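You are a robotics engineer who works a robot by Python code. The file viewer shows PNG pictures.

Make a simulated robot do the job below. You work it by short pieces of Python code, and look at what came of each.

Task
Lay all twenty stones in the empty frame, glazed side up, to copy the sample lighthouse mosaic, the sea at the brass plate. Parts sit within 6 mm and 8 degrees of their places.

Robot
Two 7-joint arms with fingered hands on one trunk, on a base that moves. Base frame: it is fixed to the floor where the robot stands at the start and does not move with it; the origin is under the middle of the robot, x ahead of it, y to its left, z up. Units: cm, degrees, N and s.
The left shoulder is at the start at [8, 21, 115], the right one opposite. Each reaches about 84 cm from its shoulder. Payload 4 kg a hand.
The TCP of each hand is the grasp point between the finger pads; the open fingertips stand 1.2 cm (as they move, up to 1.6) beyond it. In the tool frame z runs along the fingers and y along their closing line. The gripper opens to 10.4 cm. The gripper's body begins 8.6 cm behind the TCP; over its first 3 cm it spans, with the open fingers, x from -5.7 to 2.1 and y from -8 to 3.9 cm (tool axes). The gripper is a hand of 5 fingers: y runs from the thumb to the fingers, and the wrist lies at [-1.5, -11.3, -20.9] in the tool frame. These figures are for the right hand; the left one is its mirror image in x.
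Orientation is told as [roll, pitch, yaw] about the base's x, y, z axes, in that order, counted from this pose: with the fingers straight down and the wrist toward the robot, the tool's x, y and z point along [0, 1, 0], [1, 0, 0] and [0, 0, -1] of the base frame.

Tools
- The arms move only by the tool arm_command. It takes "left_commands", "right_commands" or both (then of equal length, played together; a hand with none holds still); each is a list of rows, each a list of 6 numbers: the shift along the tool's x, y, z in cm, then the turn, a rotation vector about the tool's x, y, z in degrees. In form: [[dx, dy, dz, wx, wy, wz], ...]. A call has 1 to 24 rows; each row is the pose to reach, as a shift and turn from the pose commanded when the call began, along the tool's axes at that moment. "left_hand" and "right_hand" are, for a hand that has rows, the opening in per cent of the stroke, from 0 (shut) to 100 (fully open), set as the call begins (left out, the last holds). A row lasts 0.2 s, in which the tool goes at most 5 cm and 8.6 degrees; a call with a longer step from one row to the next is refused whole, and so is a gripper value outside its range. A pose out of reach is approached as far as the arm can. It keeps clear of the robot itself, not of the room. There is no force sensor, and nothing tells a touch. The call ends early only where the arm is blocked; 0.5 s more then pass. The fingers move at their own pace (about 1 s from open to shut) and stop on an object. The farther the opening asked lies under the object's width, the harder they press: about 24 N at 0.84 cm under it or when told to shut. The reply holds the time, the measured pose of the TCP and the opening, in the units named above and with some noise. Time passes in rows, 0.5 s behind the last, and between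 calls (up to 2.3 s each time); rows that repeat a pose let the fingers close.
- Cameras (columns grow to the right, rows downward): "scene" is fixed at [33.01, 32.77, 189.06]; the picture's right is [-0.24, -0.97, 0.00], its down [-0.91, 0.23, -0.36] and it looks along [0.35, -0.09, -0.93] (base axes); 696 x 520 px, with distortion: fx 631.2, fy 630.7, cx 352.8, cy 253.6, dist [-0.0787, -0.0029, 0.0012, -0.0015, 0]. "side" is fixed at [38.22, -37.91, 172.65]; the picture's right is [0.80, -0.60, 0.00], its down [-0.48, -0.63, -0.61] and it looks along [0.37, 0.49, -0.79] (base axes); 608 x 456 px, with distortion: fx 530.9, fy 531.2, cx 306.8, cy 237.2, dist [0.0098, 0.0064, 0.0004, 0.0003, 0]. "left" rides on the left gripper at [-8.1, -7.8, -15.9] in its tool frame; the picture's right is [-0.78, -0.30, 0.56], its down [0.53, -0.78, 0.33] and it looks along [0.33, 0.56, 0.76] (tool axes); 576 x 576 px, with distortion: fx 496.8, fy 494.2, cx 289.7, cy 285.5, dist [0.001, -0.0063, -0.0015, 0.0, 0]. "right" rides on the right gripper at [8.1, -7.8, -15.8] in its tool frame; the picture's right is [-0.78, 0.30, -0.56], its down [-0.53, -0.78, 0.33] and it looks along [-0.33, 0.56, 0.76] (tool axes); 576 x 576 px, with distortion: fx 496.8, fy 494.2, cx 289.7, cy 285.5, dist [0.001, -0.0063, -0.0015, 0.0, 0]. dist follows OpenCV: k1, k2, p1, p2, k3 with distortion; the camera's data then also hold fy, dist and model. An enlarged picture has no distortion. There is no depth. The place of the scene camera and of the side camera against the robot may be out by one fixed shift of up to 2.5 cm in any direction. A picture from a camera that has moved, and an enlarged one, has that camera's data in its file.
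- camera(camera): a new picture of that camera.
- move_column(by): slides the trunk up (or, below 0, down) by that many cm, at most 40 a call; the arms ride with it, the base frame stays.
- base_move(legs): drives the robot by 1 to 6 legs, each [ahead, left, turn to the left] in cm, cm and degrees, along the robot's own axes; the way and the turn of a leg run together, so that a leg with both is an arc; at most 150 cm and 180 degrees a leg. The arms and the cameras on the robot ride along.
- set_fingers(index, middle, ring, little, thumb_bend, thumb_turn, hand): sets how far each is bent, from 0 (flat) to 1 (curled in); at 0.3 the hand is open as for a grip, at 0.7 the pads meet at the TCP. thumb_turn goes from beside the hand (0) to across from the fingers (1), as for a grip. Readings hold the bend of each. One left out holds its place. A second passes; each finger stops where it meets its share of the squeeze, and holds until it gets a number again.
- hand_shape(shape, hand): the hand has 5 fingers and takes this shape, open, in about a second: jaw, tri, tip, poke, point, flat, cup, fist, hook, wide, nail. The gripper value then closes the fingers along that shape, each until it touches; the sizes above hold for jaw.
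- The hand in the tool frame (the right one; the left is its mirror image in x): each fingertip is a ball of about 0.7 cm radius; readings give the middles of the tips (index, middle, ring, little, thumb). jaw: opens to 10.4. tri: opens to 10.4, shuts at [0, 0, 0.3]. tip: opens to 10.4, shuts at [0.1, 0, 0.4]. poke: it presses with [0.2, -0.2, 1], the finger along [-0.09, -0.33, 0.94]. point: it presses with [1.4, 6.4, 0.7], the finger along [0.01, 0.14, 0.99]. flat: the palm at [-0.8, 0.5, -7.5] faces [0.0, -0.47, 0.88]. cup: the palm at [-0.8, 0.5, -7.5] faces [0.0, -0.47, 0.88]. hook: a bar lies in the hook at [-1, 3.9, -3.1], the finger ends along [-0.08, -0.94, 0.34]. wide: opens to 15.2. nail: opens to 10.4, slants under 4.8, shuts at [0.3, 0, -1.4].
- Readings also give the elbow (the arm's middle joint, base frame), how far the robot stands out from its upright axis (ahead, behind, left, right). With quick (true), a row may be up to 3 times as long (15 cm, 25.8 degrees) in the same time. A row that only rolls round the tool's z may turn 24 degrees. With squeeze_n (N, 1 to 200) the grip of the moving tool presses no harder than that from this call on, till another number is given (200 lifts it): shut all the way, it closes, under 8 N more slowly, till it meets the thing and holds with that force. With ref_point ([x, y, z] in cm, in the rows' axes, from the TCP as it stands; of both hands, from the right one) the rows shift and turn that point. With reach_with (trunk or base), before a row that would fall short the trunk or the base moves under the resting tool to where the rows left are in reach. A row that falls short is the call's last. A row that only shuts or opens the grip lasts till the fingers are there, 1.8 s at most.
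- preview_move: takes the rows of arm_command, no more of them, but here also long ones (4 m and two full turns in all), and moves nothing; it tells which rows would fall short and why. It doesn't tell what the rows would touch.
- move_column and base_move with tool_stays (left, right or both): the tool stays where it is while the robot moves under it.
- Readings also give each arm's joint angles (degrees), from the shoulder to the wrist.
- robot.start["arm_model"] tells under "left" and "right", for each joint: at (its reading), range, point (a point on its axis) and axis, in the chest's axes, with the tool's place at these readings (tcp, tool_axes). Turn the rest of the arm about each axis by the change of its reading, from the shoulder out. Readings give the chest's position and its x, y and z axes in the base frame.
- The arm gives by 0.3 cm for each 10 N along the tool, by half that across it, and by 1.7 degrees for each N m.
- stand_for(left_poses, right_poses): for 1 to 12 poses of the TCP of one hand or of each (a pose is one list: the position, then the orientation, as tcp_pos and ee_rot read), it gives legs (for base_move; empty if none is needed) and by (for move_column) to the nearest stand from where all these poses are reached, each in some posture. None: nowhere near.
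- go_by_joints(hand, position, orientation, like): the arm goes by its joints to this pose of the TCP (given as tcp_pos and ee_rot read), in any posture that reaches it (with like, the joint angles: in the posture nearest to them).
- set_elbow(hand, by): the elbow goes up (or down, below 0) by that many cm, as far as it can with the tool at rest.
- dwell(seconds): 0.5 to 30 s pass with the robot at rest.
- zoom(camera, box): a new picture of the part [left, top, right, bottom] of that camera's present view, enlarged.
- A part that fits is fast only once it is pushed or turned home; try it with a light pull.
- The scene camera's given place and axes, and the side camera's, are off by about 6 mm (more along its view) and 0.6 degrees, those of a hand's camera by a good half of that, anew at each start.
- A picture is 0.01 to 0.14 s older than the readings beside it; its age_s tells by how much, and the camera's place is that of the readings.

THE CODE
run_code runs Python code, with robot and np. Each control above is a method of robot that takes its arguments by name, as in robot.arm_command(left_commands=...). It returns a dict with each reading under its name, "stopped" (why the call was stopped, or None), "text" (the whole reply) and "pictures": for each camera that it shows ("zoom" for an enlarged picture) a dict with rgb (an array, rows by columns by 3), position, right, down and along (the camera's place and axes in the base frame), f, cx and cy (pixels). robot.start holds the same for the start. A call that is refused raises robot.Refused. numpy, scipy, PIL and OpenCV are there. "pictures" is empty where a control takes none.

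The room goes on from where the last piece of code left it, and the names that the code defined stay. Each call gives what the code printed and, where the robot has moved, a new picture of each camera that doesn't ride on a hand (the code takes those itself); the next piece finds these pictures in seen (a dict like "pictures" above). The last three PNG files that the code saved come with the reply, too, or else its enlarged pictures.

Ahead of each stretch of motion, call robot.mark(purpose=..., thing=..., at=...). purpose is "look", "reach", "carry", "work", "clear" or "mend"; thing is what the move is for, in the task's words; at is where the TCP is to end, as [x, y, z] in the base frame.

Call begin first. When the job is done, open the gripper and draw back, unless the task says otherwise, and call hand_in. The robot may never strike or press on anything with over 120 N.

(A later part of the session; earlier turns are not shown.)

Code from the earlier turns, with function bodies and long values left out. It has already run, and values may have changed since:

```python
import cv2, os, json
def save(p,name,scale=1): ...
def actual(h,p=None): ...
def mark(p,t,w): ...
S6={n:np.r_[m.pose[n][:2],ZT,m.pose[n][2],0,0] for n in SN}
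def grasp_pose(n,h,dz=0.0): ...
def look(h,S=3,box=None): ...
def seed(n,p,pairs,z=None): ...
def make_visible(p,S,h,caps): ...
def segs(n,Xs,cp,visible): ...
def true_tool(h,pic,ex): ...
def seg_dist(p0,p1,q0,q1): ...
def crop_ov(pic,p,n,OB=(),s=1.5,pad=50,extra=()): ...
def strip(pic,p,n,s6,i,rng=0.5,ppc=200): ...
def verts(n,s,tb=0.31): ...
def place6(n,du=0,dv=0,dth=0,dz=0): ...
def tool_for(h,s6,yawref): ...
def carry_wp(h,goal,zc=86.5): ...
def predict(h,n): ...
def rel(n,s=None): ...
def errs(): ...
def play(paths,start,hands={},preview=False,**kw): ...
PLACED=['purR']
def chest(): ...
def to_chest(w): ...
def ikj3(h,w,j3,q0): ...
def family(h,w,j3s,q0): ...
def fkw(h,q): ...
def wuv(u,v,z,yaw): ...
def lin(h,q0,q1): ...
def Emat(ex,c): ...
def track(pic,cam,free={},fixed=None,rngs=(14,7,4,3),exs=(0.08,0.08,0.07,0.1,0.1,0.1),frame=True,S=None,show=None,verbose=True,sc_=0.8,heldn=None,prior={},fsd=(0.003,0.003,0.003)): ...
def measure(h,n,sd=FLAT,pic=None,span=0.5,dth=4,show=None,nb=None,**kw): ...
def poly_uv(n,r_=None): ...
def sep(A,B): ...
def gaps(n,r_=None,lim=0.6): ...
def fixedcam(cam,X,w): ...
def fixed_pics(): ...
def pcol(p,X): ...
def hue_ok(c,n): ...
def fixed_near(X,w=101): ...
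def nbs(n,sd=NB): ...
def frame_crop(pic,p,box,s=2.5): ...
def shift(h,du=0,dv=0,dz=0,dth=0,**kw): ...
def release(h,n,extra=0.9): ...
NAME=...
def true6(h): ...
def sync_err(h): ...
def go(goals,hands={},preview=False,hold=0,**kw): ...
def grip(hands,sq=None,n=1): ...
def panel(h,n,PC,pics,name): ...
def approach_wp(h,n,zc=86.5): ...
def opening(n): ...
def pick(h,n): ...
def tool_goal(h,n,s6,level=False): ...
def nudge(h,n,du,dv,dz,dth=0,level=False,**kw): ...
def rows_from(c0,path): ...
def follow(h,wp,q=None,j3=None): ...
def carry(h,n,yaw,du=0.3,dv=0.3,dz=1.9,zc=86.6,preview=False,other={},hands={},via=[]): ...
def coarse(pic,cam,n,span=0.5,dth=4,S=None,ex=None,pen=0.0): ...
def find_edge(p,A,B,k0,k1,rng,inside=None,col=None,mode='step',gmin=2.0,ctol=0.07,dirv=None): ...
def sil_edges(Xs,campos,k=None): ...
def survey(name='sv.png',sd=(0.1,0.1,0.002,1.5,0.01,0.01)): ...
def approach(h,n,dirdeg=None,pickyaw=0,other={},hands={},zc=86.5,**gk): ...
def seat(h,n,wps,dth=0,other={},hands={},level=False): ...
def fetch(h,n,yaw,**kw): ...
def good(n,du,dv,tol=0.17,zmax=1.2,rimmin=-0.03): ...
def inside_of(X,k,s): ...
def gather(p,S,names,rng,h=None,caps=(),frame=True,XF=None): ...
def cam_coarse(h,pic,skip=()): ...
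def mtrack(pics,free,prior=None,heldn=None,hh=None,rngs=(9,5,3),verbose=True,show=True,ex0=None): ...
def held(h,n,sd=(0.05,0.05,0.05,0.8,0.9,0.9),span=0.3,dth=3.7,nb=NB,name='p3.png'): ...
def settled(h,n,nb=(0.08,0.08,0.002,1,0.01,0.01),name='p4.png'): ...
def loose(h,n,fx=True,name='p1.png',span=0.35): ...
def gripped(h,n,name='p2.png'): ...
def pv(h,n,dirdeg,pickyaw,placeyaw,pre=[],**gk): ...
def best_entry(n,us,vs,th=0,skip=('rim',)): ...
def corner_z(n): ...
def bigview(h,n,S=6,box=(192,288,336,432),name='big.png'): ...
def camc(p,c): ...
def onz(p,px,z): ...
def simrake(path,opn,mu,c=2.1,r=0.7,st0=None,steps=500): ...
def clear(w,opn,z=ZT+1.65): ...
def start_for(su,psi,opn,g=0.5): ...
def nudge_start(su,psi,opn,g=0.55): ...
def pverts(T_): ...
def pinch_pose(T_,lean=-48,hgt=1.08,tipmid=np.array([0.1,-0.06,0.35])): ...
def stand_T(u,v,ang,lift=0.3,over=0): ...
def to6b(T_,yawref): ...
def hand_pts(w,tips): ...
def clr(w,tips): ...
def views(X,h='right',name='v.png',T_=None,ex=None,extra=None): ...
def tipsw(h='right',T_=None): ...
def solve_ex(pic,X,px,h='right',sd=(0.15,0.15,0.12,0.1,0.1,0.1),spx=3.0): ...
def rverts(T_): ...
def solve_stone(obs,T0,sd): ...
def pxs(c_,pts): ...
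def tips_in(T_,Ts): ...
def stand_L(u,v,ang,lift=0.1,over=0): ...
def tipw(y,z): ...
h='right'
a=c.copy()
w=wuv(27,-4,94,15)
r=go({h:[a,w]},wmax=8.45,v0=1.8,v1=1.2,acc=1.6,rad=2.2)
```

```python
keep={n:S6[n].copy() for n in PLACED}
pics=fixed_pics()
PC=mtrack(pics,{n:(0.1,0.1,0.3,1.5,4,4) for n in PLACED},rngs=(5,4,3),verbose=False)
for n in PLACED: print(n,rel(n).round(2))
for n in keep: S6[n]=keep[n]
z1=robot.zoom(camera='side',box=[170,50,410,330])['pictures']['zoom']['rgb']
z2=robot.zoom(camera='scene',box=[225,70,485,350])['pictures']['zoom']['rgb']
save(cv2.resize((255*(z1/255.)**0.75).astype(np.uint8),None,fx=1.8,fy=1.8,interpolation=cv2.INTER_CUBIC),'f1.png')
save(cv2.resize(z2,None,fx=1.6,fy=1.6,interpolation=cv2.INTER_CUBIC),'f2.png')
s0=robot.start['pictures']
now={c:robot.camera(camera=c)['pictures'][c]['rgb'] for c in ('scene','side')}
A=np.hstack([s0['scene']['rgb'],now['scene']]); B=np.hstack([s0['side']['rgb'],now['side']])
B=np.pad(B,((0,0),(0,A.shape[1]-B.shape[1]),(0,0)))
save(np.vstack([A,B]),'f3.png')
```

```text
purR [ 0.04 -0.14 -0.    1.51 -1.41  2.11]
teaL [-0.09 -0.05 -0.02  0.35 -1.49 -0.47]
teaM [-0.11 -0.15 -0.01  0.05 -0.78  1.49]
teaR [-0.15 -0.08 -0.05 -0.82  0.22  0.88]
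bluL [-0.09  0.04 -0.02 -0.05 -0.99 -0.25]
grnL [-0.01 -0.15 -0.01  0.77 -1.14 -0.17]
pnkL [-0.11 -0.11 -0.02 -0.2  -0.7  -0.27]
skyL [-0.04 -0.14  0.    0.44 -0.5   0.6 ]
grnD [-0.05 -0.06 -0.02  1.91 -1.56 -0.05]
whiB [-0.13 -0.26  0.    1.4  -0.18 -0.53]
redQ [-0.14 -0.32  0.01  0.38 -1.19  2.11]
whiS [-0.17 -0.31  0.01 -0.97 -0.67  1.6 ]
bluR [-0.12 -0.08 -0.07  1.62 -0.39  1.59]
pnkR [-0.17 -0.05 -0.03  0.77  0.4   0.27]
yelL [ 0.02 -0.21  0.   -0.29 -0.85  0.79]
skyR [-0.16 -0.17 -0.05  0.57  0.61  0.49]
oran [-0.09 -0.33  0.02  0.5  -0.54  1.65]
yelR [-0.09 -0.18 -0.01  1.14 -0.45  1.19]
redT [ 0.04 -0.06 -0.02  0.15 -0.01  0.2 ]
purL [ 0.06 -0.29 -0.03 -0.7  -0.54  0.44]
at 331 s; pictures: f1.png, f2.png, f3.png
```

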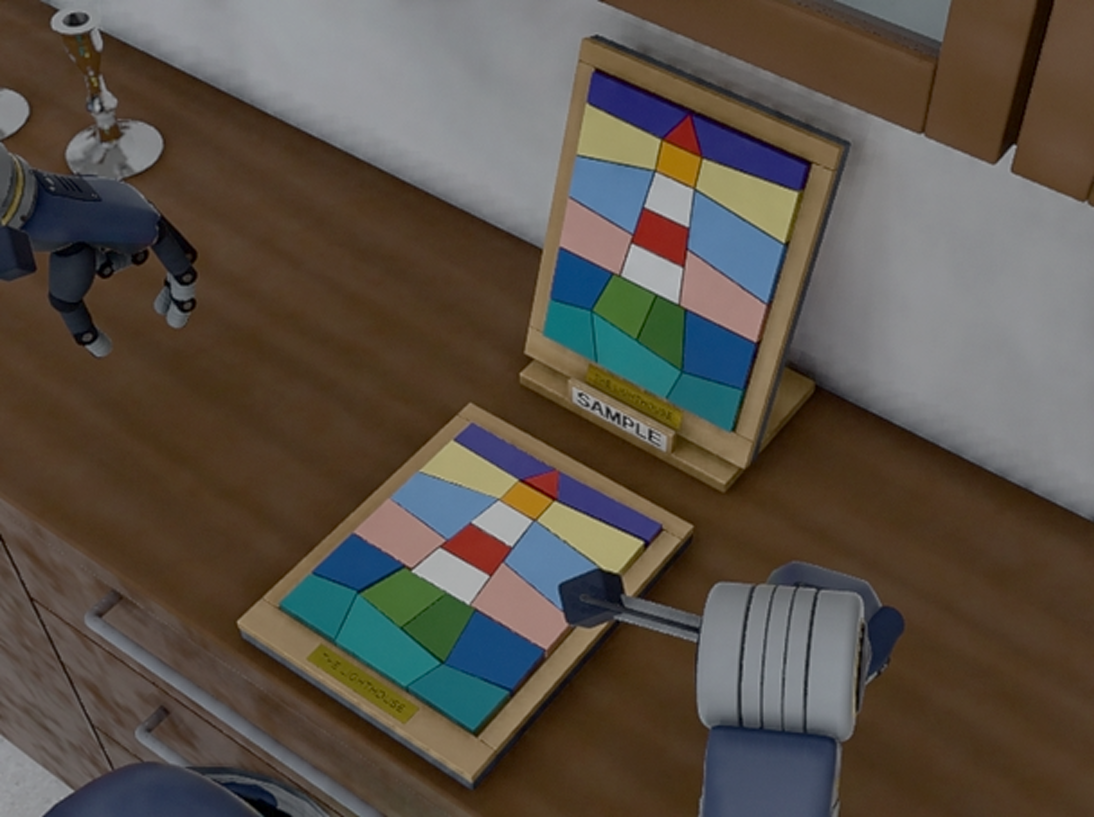

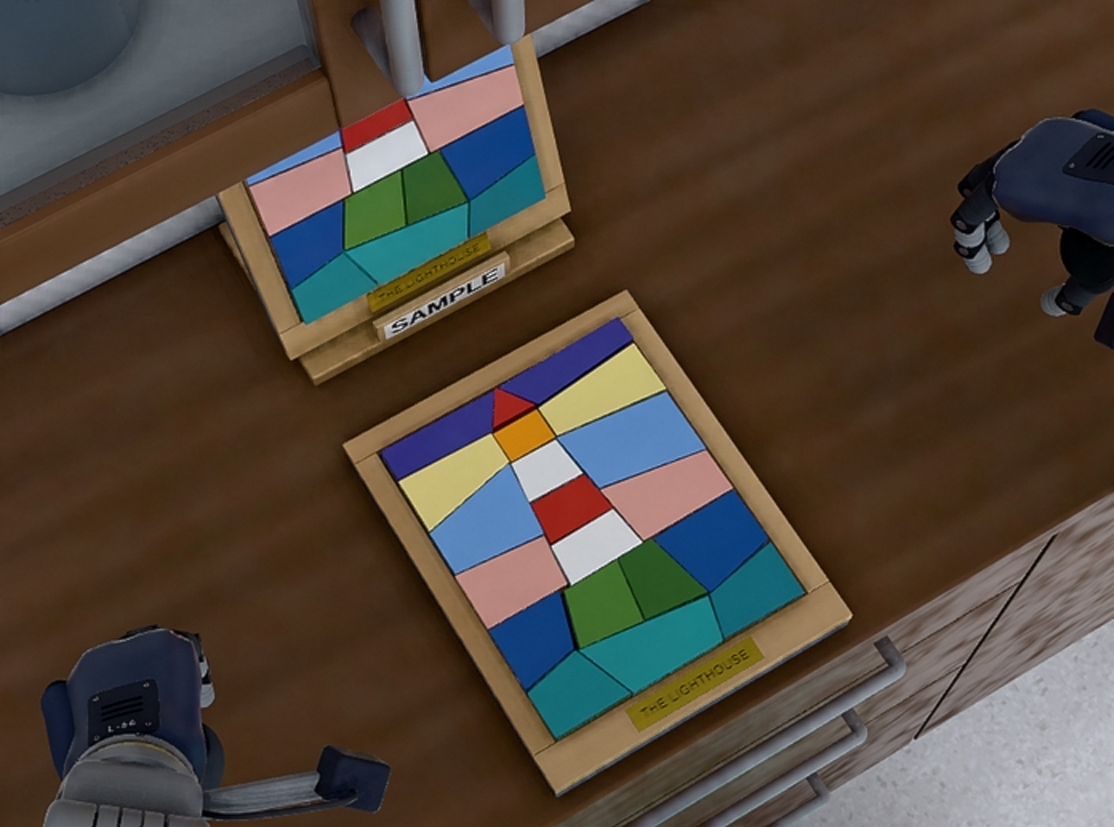

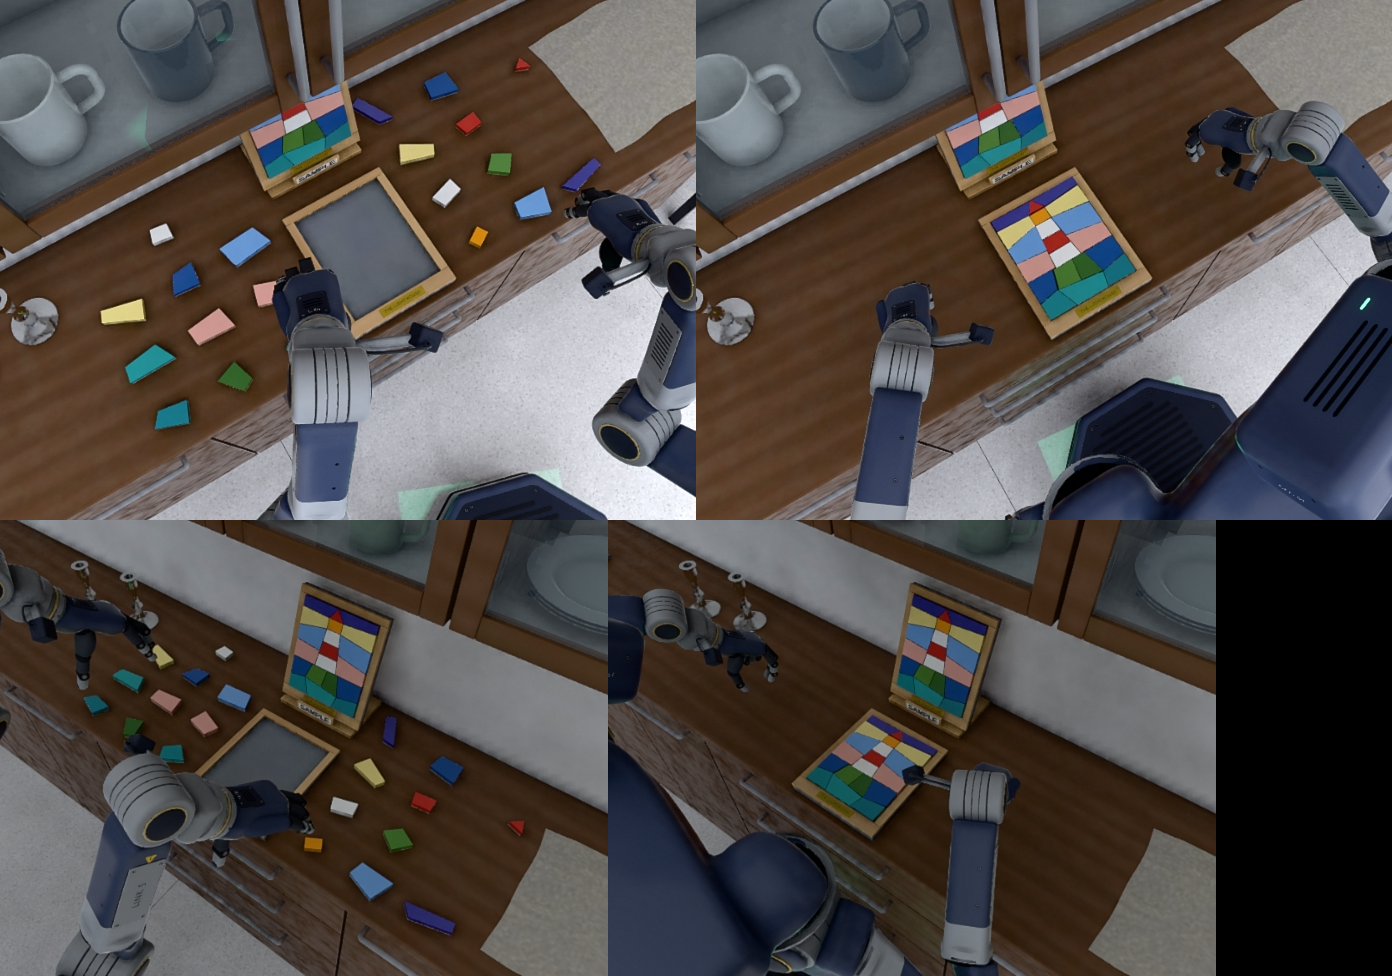

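```python
mark('clear','mosaic',actual('right'))
r=grip({'left':100,'right':100})
print(r['text'][:1200] if isinstance(r,dict) else r)
```

```text
t: 335.8
left_tcp_pos: [61.08, 46.04, 93.99]
left_ee_rot: [0.0, 0.1, 2.0]
left_grip_width: 10.28
left_shape: tri
left_bend: [0.32, 0.3, 0.95, 0.96, 0.3, 0.97]
left_fingertips: [[-0.85, 5.65, 0.34], [0.92, 5.88, 0.39], [2.51, -0.67, -5.55], [3.62, -0.76, -6.23], [0.11, -5.98, 0.3]]
left_joint angles: [81.0, 102.7, -98.1, 115.9, 82.3, -42.8, 26.2]
left_elbow: [22.05, 57.17, 121.88]
right_tcp_pos: [76.91, -5.51, 94.04]
right_ee_rot: [-0.3, 0.0, 31.8]
right_grip_width: 9.62
right_shape: tri
right_bend: [0.32, 0.3, 0.95, 0.96, 0.35, 0.97]
right_fingertips: [[0.81, 5.43, 0.42], [-0.84, 5.83, 0.41], [-2.56, -0.68, -5.46], [-3.58, -0.8, -6.21], [-0.07, -5.99, 0.11]]
right_joint angles: [70.0, 53.1, -63.3, 118.3, 53.8, -90.9, 12.2]
right_elbow: [53.29, -31.45, 96.23]
left joints allow a turn about the tool's z of: [190.0, 0.0]
right joints allow a turn about the tool's z of: [140.0, -190.0]
trunk travel left (down, up): [-52.7, 31.3]
robot x, y, heading: [26.42, 5.99, 17.2]
stands out: [52.5, 27.0, 57.3, 51.2]
chest position: [26.83, 6.12, 115.19]
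chest axes: [[0.9549, 0.297, -0.0019], [-0.297, 0.9549, -0.0002], [0.0017, 0.0007, 1.0]]
at 336 s; pictures: scene, side
```

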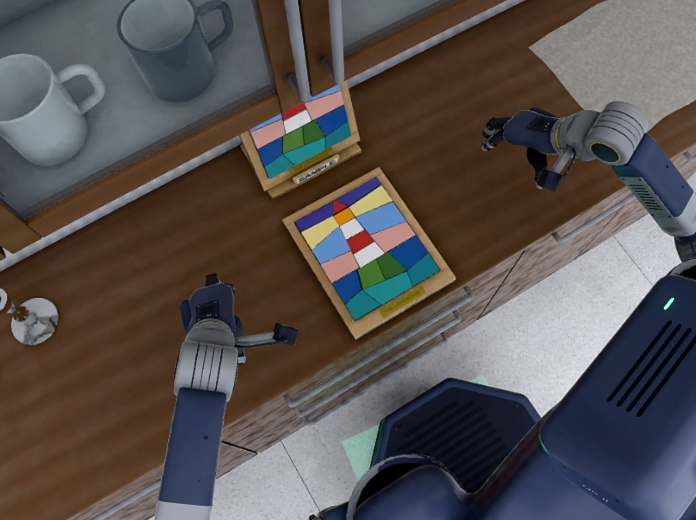

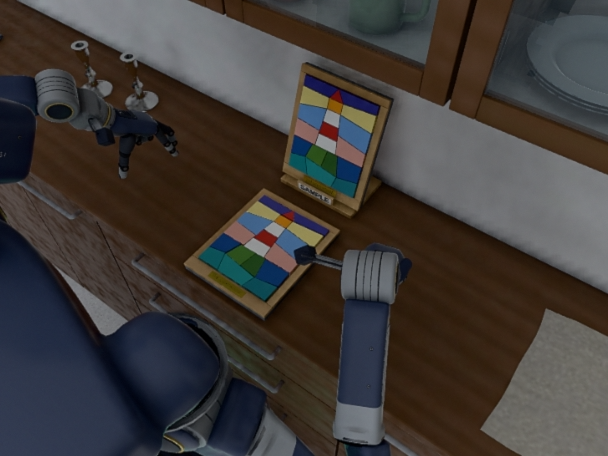

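Request:
hand_in()

```text
Handed in.
```

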